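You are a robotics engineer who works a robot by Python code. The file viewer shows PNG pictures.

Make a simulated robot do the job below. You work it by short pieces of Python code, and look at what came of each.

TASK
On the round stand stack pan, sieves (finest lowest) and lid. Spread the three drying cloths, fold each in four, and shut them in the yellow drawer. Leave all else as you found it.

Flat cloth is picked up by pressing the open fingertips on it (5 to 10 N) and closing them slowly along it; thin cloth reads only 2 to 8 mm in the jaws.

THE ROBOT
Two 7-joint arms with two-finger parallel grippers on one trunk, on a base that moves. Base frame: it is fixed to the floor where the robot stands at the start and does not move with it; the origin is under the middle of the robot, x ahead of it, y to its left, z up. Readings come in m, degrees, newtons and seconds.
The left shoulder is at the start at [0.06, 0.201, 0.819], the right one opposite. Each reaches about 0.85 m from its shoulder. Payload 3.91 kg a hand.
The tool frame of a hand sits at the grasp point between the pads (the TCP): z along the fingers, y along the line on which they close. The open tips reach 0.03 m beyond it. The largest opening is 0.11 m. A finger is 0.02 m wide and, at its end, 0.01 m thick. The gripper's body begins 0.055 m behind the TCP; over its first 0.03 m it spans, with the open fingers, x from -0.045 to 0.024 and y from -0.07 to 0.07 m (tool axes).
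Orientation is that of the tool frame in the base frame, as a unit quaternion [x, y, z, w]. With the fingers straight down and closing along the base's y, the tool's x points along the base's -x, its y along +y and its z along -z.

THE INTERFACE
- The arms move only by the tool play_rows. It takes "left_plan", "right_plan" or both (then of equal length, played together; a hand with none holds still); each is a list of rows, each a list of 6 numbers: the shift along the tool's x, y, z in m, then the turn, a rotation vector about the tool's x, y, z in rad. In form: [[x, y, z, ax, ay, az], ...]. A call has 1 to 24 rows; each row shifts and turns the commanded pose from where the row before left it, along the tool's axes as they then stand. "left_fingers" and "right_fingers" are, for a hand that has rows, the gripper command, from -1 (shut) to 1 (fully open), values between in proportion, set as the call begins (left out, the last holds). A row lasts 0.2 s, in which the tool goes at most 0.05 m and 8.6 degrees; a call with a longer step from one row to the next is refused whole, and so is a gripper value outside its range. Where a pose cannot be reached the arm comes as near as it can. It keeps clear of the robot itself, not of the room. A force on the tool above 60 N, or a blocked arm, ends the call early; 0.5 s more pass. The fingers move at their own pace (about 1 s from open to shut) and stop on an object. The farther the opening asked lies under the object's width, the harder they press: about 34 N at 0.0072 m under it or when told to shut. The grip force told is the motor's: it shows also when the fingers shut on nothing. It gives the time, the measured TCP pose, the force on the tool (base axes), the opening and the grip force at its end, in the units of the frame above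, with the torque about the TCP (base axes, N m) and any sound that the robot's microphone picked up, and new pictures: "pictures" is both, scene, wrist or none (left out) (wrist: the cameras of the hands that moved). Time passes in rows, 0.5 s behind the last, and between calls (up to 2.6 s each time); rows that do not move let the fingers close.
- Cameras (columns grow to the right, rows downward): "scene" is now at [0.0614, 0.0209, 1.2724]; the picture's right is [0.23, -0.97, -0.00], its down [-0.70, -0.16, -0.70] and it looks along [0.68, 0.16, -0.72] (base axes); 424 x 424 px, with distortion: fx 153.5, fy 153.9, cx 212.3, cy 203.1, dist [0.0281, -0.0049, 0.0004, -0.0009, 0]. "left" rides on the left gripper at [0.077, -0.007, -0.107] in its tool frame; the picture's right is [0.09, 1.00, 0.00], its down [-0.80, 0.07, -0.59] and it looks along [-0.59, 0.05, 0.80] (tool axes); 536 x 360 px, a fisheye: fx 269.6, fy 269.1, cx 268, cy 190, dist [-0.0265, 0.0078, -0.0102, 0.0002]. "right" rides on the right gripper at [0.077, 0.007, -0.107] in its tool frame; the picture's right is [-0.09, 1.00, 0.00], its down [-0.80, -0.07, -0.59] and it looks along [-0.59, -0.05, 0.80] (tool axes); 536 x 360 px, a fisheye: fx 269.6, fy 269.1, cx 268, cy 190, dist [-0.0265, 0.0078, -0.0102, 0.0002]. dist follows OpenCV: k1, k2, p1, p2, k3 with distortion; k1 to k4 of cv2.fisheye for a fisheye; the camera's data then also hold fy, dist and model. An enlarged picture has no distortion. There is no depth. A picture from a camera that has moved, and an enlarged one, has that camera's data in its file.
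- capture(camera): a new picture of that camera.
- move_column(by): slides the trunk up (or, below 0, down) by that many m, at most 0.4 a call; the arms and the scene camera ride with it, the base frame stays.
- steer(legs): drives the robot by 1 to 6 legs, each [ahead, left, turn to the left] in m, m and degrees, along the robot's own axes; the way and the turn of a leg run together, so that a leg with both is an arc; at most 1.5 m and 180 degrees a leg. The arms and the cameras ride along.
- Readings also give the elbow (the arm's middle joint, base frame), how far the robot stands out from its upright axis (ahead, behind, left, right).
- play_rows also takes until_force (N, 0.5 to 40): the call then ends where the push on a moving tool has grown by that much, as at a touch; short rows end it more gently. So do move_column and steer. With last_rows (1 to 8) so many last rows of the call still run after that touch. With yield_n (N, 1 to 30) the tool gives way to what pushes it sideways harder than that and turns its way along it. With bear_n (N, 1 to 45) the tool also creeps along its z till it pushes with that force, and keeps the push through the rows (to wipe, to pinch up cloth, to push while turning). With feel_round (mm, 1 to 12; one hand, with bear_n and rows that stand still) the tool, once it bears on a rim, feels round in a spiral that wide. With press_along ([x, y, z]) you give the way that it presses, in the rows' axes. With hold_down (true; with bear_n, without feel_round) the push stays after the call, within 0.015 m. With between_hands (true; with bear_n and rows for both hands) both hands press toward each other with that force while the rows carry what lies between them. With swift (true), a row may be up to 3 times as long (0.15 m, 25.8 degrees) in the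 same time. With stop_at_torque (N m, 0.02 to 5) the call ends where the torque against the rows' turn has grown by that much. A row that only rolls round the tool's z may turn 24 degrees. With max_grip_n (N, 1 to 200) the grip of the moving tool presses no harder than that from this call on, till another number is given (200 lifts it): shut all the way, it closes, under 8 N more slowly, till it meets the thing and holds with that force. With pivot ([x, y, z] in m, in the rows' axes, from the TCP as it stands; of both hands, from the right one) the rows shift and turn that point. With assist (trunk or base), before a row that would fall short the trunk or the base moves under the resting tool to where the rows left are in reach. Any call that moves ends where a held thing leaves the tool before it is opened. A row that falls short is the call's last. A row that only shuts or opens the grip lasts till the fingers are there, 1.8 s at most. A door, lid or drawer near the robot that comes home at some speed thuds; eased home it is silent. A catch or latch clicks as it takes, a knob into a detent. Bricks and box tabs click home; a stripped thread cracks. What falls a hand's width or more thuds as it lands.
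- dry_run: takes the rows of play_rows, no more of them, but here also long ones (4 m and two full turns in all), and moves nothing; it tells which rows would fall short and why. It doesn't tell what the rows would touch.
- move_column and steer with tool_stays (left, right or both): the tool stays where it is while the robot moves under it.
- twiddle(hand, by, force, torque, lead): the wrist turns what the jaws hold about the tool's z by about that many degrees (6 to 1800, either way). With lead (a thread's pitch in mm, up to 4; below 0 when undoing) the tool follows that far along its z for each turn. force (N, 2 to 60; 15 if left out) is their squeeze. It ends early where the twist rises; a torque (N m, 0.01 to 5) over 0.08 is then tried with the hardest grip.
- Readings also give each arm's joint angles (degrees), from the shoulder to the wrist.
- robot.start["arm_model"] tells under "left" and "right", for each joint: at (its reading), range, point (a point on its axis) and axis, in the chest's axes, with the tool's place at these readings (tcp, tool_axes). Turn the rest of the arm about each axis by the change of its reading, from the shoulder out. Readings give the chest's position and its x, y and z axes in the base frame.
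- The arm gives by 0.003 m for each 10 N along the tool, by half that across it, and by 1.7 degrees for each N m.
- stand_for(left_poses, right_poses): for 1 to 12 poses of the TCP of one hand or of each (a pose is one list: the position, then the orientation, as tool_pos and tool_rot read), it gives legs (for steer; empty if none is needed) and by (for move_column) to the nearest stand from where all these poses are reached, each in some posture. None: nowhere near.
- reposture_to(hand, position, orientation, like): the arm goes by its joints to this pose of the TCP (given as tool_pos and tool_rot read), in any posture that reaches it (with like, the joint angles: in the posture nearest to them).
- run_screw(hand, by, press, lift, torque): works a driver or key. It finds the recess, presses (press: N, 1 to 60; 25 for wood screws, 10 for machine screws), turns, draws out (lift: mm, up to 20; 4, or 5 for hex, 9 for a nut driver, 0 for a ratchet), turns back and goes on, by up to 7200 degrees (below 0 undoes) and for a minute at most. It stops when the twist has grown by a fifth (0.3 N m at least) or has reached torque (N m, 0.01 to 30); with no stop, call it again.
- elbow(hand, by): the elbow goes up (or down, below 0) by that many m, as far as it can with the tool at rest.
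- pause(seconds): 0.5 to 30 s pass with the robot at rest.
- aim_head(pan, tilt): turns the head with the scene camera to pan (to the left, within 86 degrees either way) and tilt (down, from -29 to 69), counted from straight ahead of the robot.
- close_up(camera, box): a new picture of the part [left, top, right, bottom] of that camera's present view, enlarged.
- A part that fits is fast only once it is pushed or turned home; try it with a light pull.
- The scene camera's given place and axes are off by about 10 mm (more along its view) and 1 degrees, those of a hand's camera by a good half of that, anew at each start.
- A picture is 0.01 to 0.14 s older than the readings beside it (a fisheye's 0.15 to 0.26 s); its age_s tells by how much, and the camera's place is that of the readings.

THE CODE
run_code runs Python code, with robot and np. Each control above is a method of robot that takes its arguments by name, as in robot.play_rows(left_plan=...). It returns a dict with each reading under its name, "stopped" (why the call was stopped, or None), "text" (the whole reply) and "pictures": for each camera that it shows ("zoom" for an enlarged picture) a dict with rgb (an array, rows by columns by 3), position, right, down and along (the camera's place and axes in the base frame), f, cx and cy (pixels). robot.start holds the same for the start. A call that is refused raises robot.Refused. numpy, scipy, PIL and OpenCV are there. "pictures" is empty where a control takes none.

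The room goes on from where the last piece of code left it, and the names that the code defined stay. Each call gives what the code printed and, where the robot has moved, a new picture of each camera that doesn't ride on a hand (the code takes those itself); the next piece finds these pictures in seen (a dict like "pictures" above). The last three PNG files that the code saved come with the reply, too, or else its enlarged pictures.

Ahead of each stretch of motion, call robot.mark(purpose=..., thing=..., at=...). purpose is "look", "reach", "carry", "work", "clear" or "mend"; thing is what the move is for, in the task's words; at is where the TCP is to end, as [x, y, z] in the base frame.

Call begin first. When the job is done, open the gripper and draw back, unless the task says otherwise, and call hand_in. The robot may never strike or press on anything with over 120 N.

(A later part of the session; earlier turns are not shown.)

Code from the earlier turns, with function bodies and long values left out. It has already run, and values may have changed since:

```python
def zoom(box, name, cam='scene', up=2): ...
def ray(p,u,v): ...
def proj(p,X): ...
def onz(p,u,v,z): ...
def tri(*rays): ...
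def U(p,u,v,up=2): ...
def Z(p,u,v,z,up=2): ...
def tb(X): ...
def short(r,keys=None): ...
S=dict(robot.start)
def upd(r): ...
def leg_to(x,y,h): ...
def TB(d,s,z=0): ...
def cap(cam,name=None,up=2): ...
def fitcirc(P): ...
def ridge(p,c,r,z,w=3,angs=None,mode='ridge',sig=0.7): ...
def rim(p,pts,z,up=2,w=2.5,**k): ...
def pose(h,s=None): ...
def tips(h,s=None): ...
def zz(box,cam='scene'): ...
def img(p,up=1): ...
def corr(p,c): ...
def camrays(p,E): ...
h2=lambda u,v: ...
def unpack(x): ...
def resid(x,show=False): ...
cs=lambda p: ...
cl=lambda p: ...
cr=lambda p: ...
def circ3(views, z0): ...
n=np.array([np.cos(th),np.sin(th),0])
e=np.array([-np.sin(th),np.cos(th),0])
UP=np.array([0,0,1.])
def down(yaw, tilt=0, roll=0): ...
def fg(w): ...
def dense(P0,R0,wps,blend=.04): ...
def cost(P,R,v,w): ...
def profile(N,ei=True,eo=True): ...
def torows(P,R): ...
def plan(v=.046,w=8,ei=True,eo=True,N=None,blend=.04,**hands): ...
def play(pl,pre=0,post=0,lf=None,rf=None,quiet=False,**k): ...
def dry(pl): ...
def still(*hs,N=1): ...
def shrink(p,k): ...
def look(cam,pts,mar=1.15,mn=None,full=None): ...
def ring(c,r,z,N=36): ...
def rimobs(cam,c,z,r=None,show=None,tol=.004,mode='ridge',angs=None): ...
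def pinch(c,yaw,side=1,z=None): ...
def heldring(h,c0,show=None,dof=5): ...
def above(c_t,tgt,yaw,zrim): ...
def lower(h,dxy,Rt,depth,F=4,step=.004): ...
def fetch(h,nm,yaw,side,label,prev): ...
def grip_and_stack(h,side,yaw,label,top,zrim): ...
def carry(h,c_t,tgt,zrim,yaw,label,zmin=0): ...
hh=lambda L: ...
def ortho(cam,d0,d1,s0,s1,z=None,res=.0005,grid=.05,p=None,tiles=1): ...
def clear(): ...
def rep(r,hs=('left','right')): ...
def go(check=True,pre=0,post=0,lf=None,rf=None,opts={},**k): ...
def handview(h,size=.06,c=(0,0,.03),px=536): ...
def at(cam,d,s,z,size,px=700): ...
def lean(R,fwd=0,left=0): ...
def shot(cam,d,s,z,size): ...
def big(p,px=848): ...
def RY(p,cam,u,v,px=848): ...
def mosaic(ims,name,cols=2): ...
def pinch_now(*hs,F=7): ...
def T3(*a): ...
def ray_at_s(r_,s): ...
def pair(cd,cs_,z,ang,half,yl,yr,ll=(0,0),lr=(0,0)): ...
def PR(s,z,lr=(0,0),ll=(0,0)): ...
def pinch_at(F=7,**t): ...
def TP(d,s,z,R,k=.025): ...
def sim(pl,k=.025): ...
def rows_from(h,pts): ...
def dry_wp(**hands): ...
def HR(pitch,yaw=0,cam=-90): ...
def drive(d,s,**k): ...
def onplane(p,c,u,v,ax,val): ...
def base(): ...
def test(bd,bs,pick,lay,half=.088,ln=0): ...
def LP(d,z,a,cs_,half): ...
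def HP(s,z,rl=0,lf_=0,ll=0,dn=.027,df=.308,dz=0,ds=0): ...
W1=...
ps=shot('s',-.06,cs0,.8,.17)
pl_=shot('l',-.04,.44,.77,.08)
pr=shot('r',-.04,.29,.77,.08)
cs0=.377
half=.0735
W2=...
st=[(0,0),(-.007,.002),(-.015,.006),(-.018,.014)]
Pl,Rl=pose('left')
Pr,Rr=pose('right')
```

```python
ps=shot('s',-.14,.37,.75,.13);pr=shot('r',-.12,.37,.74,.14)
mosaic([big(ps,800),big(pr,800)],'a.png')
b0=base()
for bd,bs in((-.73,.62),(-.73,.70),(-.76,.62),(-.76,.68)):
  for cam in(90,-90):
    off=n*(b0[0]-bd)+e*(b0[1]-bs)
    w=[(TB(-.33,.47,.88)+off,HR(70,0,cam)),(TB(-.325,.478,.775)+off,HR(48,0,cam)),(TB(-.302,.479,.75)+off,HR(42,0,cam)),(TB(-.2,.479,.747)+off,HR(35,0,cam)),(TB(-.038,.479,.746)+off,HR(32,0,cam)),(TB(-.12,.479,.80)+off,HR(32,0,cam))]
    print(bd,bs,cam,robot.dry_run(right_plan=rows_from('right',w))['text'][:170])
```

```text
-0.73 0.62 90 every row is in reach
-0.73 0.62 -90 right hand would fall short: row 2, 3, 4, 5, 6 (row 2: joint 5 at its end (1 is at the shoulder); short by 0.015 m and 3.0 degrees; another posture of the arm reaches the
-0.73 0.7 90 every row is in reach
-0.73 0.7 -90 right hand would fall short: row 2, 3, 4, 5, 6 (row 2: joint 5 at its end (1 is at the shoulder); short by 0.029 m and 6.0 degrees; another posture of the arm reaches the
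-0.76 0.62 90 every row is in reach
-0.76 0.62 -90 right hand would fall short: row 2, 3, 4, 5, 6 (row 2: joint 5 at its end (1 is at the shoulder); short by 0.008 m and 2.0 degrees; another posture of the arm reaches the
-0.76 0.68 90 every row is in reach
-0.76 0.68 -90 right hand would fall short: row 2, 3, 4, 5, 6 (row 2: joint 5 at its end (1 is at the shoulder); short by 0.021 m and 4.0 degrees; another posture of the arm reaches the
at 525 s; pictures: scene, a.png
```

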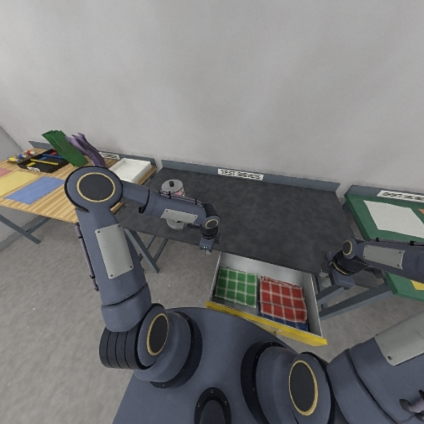

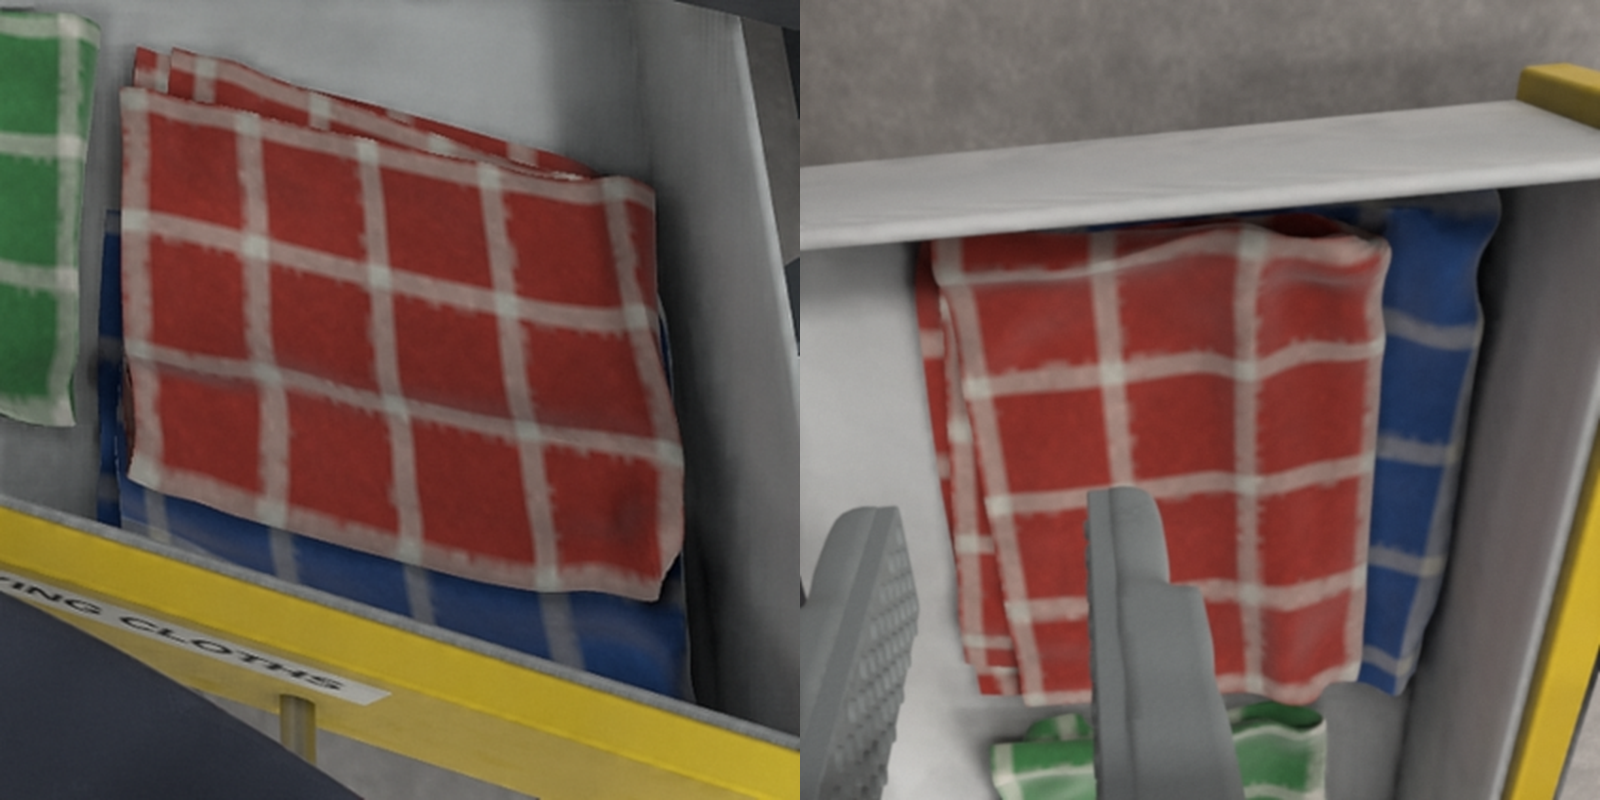

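```python
for a,b in(((657,598),(588,245)),((547,577),(578,351)),((410,550),(568,467)),((275,517),(560,580)),((668,452),(450,243)),((525,432),(446,371)),((397,407),(447,485)),((635,315),(305,265)),((508,300),(313,372)),((490,178),(180,386)),((612,188),(155,276))):
    T3((ps,'s',*a),(pr,'r',*b))
```

```text
[-0.1953  0.2827  0.7448] [0.0012, 0.0012]
[-0.1974  0.3188  0.7399] [0.0014, 0.0014]
[-0.2001  0.3654  0.7345] [0.0016, 0.0016]
[-0.202   0.4147  0.736 ] [0.0022, 0.0022]
[-0.1495  0.2759  0.7544] [0.0009, 0.0009]
[-0.1519  0.322   0.7402] [0.0011, 0.0011]
[-0.1543  0.368   0.7365] [0.0014, 0.0014]
[-0.1038  0.2797  0.7512] [0.0001, 0.0001]
[-0.1048  0.3212  0.7337] [0.0, 0.0]
[-0.0568  0.3232  0.7303] [0.0005, 0.0005]
[-0.055   0.2802  0.7459] [0.0, 0.0]
at 525 s; pictures: none, as the robot has not moved
```

```python
robot.mark(purpose='reach',thing='yellow drawer handle',at=list(map(float,TB(-.303,.479,.747))))
r=drive(-.745,.63)
for h in('left','right'):print(h,tb(pose(h)[0]))
RH=HR(38,0,90)
w=[(TB(-.345,.40,.87),HR(60,0,90)),(TB(-.343,.479,.779),RH)];w2=[(TB(-.303,.479,.747),RH),(TB(-.2,.479,.747),RH),(TB(-.036,.479,.747),RH),(TB(-.11,.479,.805),RH)]
print(robot.dry_run(right_plan=rows_from('right',w+w2))['text'][:300])
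```

```text
None [-0.7365  0.6311  0.    ] -13.7
left [-0.351   0.7487  0.998 ]
right [-0.3559  0.2778  0.9705]
every row is in reach
at 528 s; pictures: scene
```

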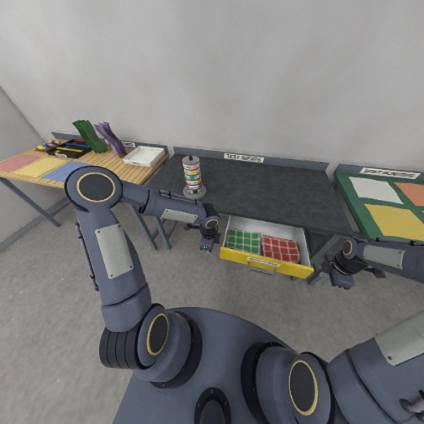

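```python
go(right=w,rf=.036,blend=.04,post=1)
ps=shot('s',-.29,.478,.745,.09);pr=shot('r',-.29,.47,.745,.07)
mosaic([big(ps,800),big(pr,800)],'a.png')
```

```text
t 530.1 stopped: None
   right tb [-0.3431  0.4798  0.7788] gap 0.0359 F [0.4, 0.7, -0.1] T [-0.04, 0.05, -0.09] j [-20.9, 90.8, -21.5, 125.9, 14.0, -79.9, -77.9]
at 530 s; pictures: scene, a.png
```

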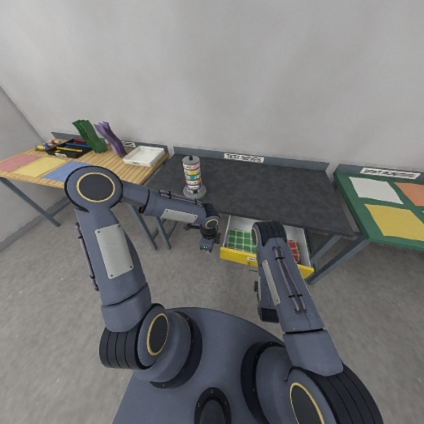

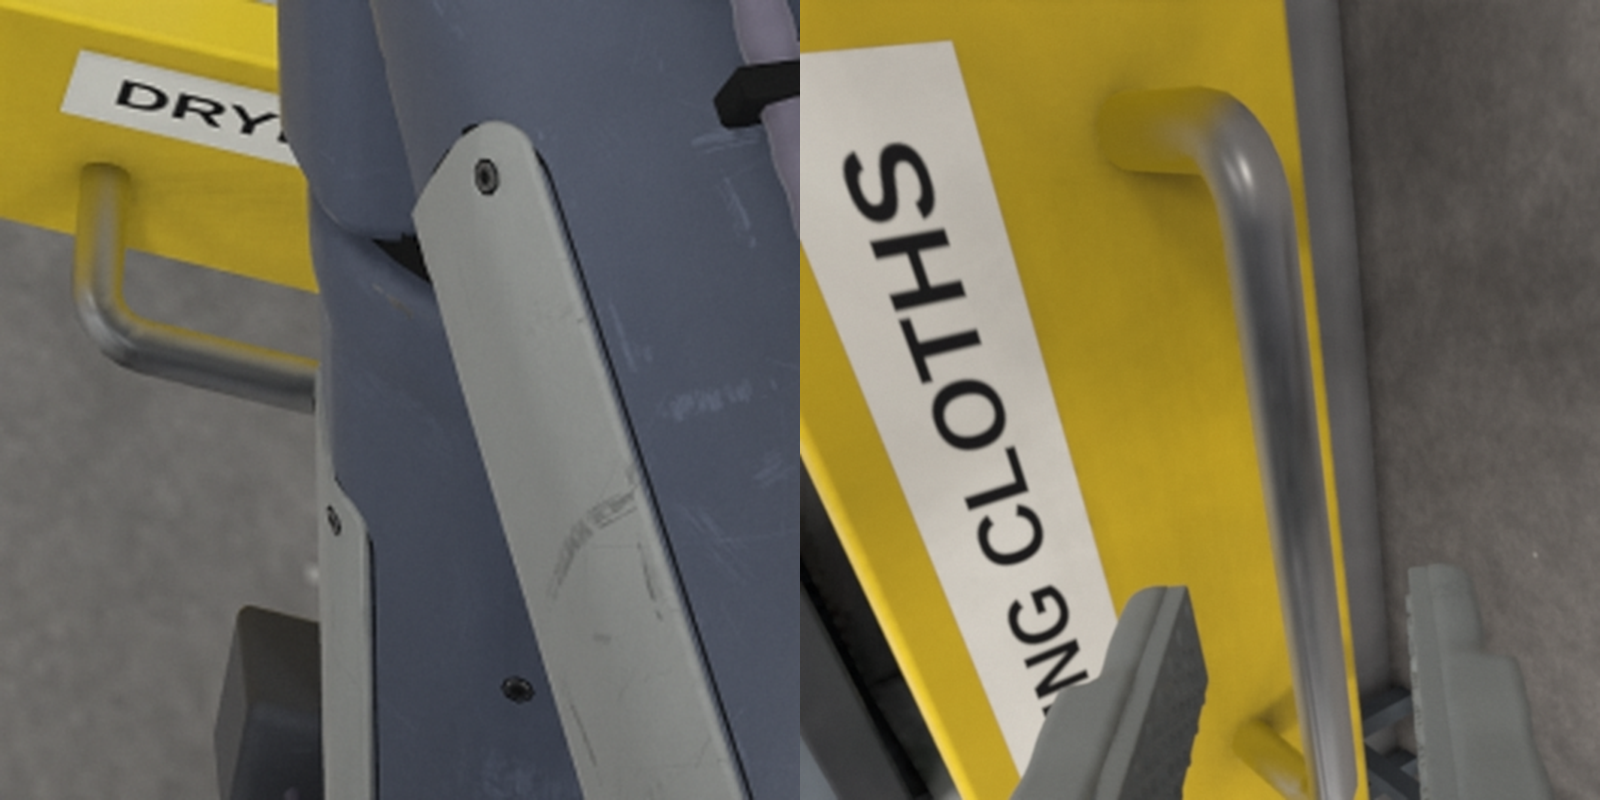

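```python
go(right=[(TB(-.303,.479,.749),RH)],v=.03)
play(still('right',N=1),rf=0)
robot.mark(purpose='work',thing='shut the yellow drawer',at=list(map(float,TB(-.037,.479,.749))))
if .008<S['right_finger_gap']<.016:
    P,R=pose('right');go(right=[(P+n*.245,R)],v=.022)
mosaic([big(shot('s',-.03,.478,.78,.28),800),handview('right',.09,px=800)],'a.png')
```

```text
t 530.9 stopped: None
   right tb [-0.3023  0.4787  0.7487] gap 0.0359 F [0.8, 1.1, 0.3] T [-0.08, 0.11, -0.14] j [-19.0, 92.4, -23.5, 116.2, 12.2, -72.2, -78.7]
t 532.2 stopped: None
   right tb [-0.3025  0.4788  0.7495] gap 0.0116 F [1.5, 0.9, 1.2] T [-0.09, 0.05, -0.13] j [-19.1, 92.3, -23.5, 116.3, 12.2, -72.2, -78.7]
t 535.2 stopped: None
   right tb [-0.0581  0.4774  0.7494] gap 0.0116 F [-3.8, -3.0, 3.6] T [-0.07, 0.16, 0.0] j [-12.8, 90.4, -29.1, 70.6, 7.1, -27.2, -82.0]
at 535 s; pictures: scene, a.png
```

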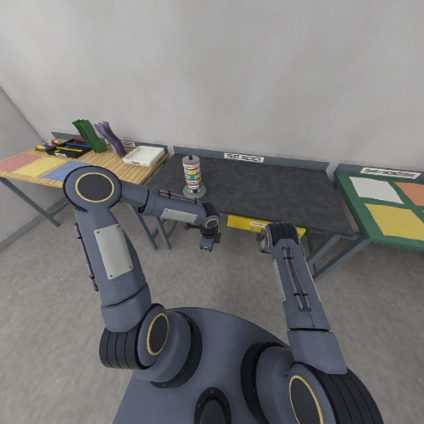

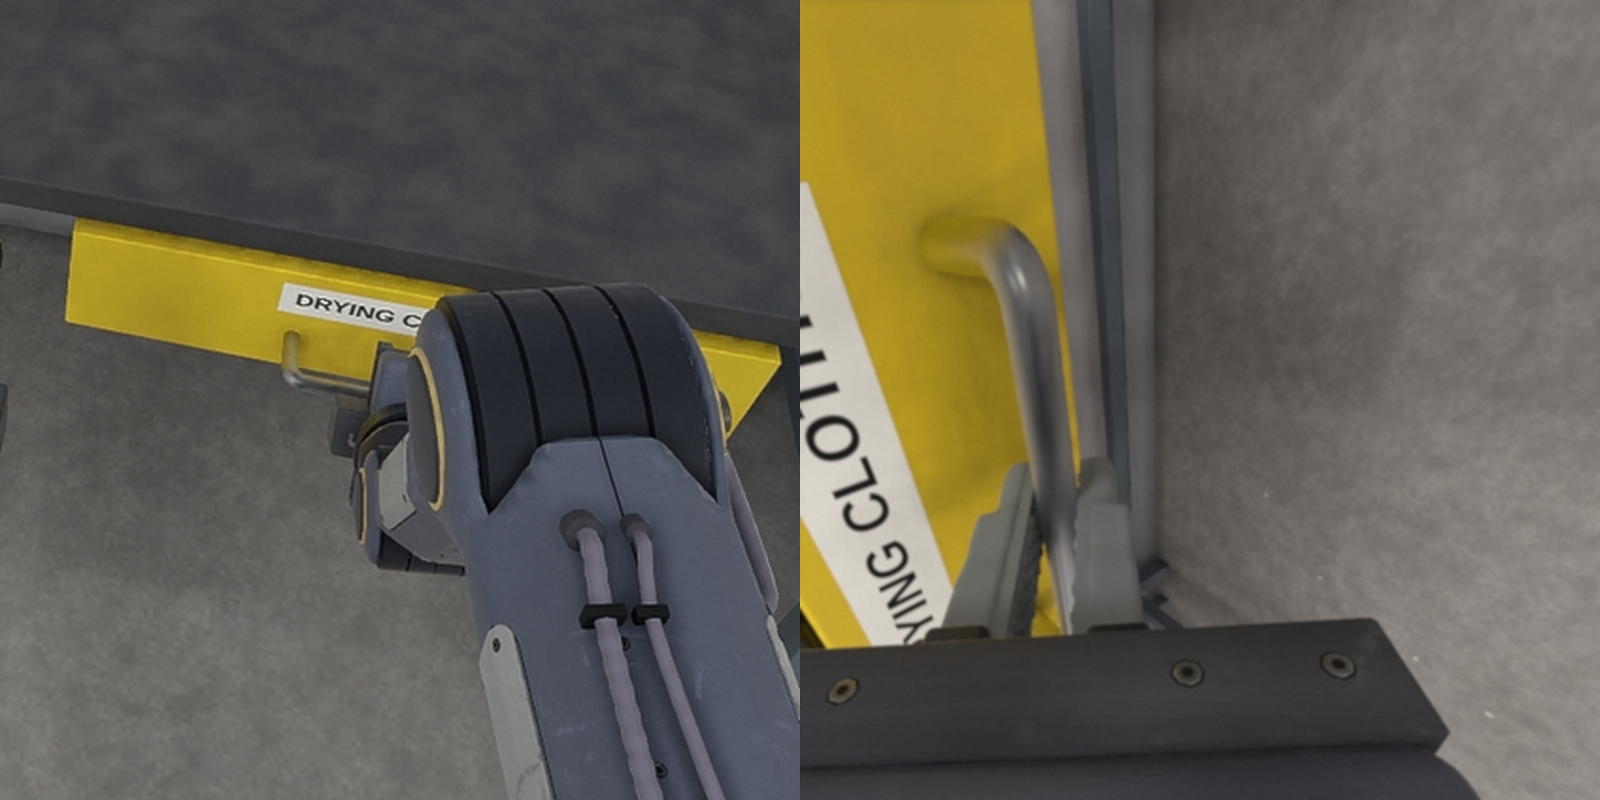

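```python
P,R=pose('right')
r=play({'right_plan':rows_from('right',[(P+n*.003*k+UP*.0005,R) for k in range(1,11)])},until_force=9)
print([l for l in r['text'].split('\n') if 'sound' in l or 'stop' in l or 'heard' in l])
```

```text
t 537.7 stopped: stopped in row 10 (right hand): the force on the tool changed by as much as was asked; the commanded pose now lies on the row's line, as far along as the tool got
   right tb [-0.0363  0.4773  0.7493] gap 0.0119 F [-3.6, -1.5, 3.8] T [-0.11, 0.08, -0.04] j [-11.6, 91.9, -29.6, 64.6, 7.0, -23.0, -81.9]
   > heard: click
['heard: click', 'stops so far: 1', "stopped in row 10 (right hand): the force on the tool changed by as much as was asked; the commanded pose now lies on the row's line, as far along as the tool got"]
at 538 s; pictures: scene
```

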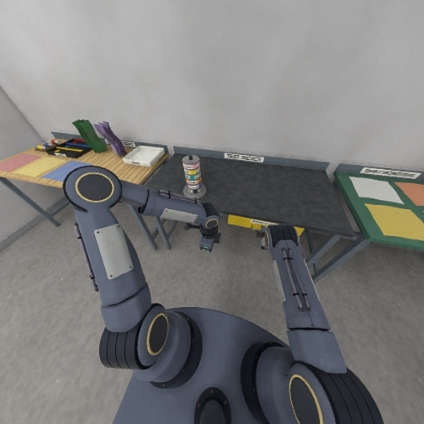

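```python
robot.mark(purpose='clear',thing='yellow drawer handle',at=list(map(float,TB(-.24,.36,.87))))
P,R=pose('right')
go(right=[(P-R.apply([0,0,.06]),R)],pre=1,rf=.03,v=.035,eo=False)
pl=plan(right=[(TB(-.24,.36,.87),HR(42,0,90))],ei=False);N=len(pl['right_plan']);pl['left_plan']=[[0.]*6]*N
if 'every row' in dry(pl)['text']:play(pl,lf=.11,rf=.11)
mosaic([big(shot('s',-.01,.478,.78,.28),800),big(shot('s',.138,.997,.99,.17),800)],'a.png')
big(robot.capture(camera='scene')['pictures']['scene'],1100).save('b.png')
p0=robot.start['pictures']['scene'];big(p0,1100).save('c.png')
```

```text
t 539.6 stopped: None
   right tb [-0.0832  0.48    0.786 ] gap 0.0297 F [0.6, 0.6, -0.1] T [-0.03, 0.06, -0.08] j [-16.4, 83.8, -29.1, 81.9, 6.2, -31.2, -80.8]
dry 6 every row is in reach
t 541.4 stopped: None
   right tb [-0.2405  0.3588  0.8695] gap 0.1099 F [0.3, 0.9, 0.0] T [-0.06, 0.05, -0.1] j [-7.0, 58.0, -32.7, 120.8, -17.6, -48.2, -79.4]
   left tb [-0.3507  0.7491  0.9979] gap 0.1096 F [0.3, 0.7, 0.3] T [-0.09, 0.06, -0.01] j [11.3, 34.8, 35.7, 116.2, -49.7, 54.7, -33.3]
   left elbow [-0.4917  0.963   1.384 ] axis-to-stack 0.495
at 541 s; pictures: scene, a.png, b.png, c.png
```

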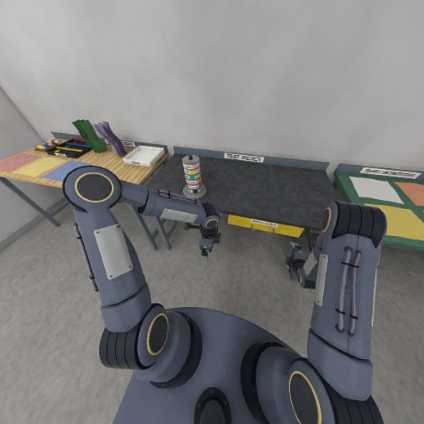

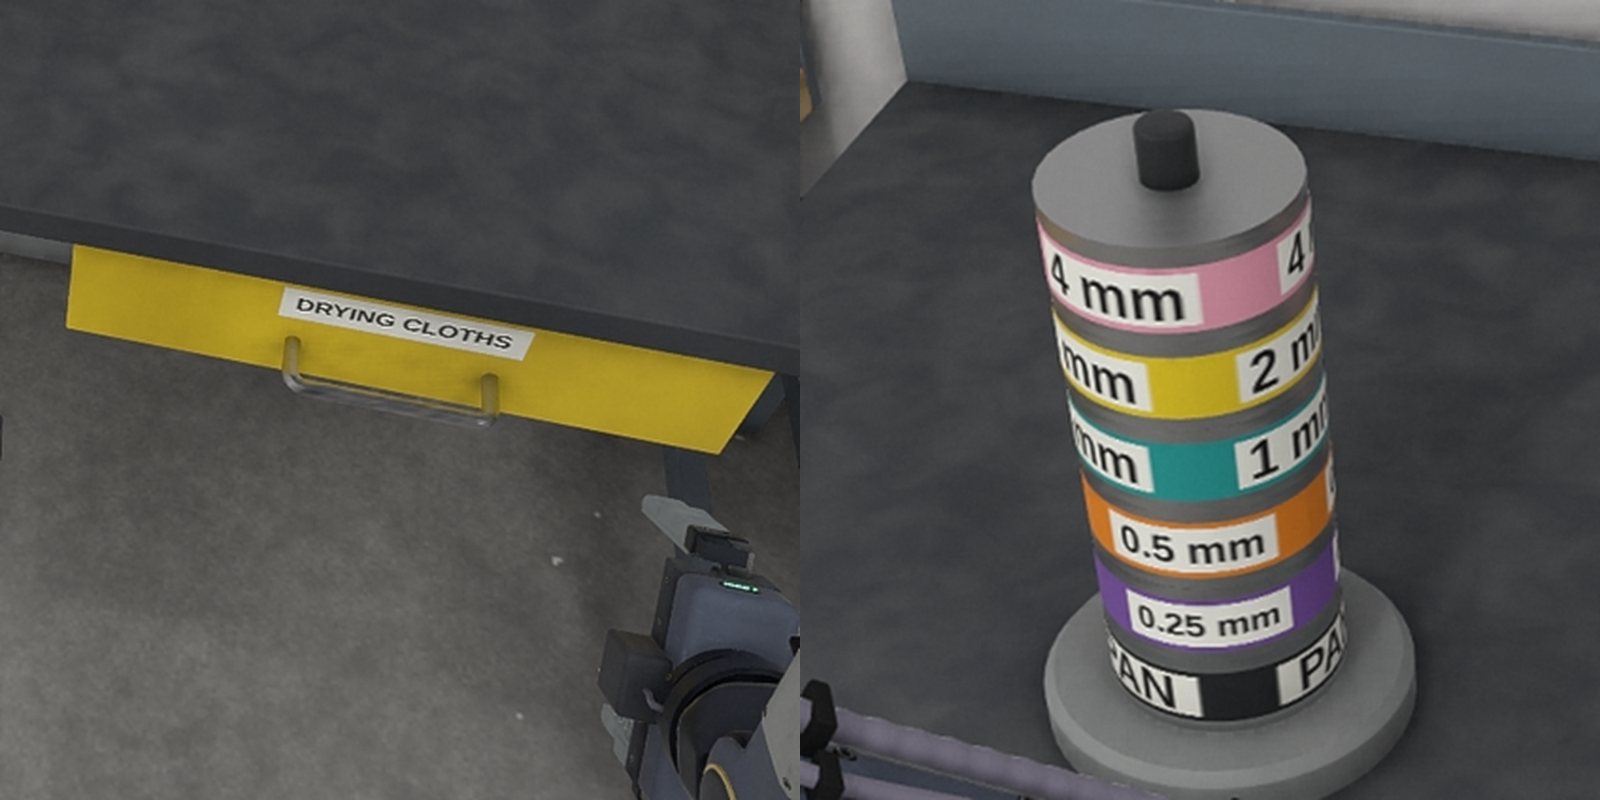

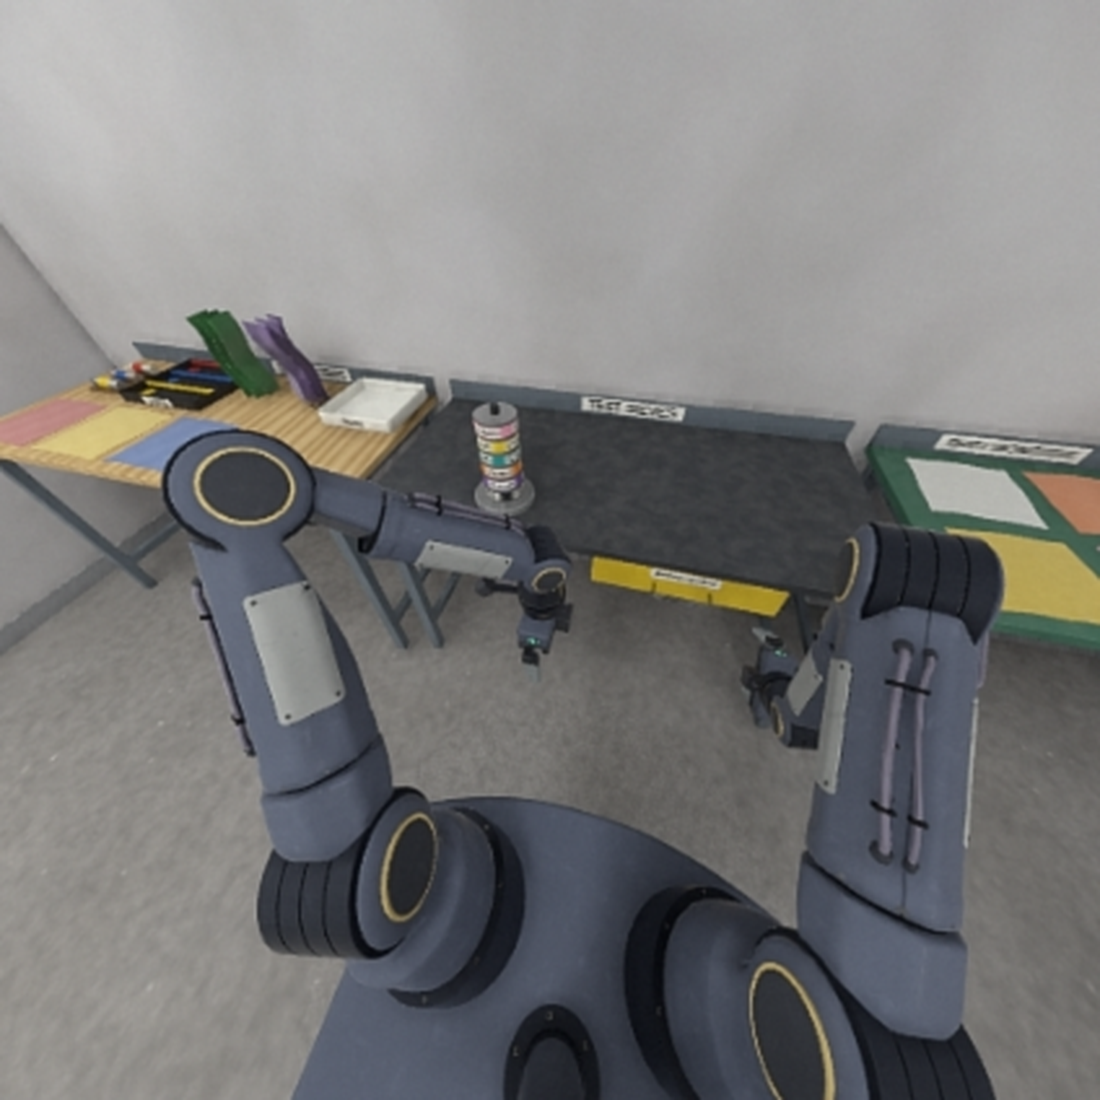

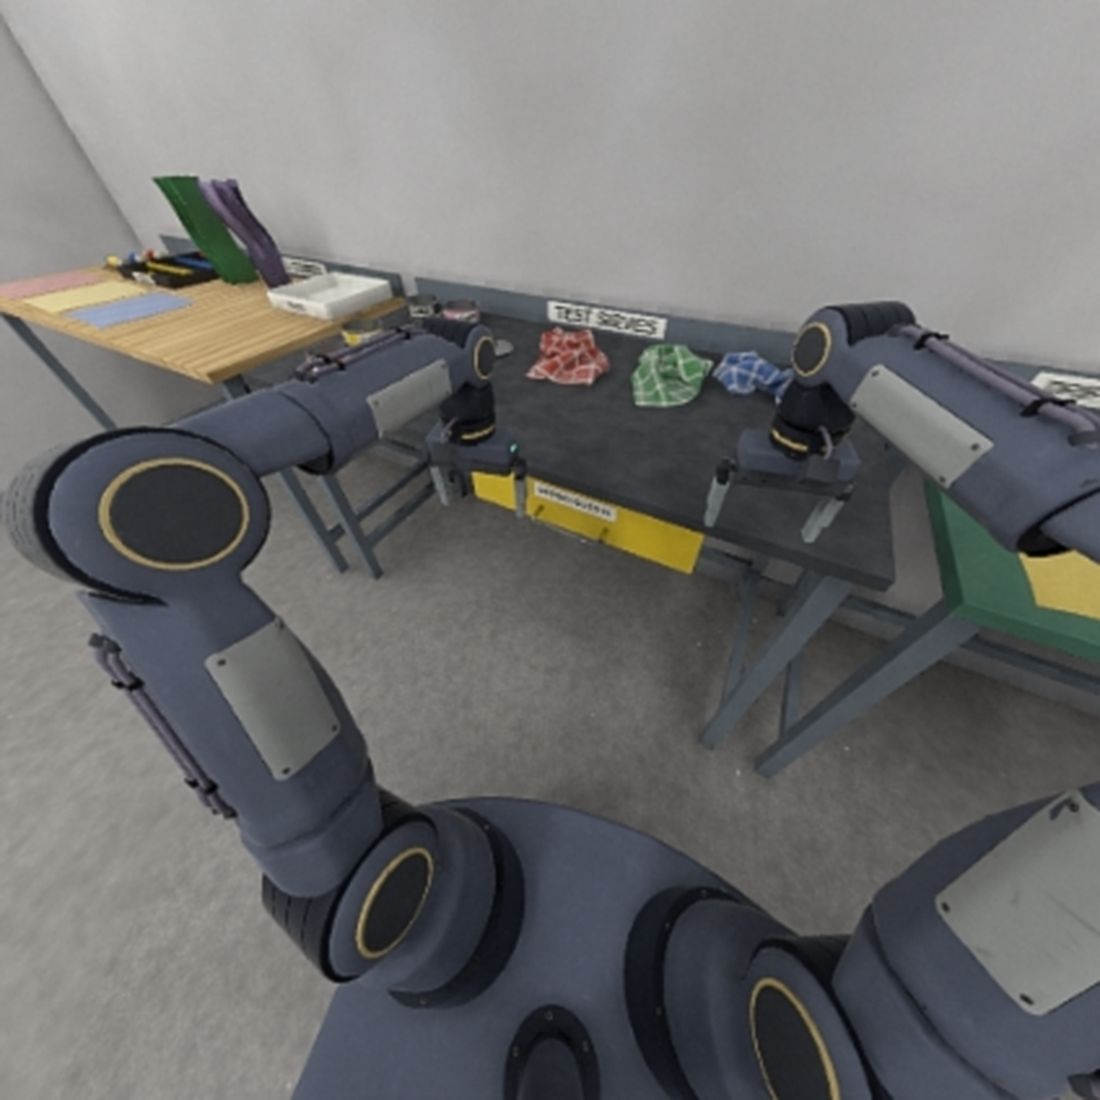

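Request:
hand_in()

```text
Handed in.
```

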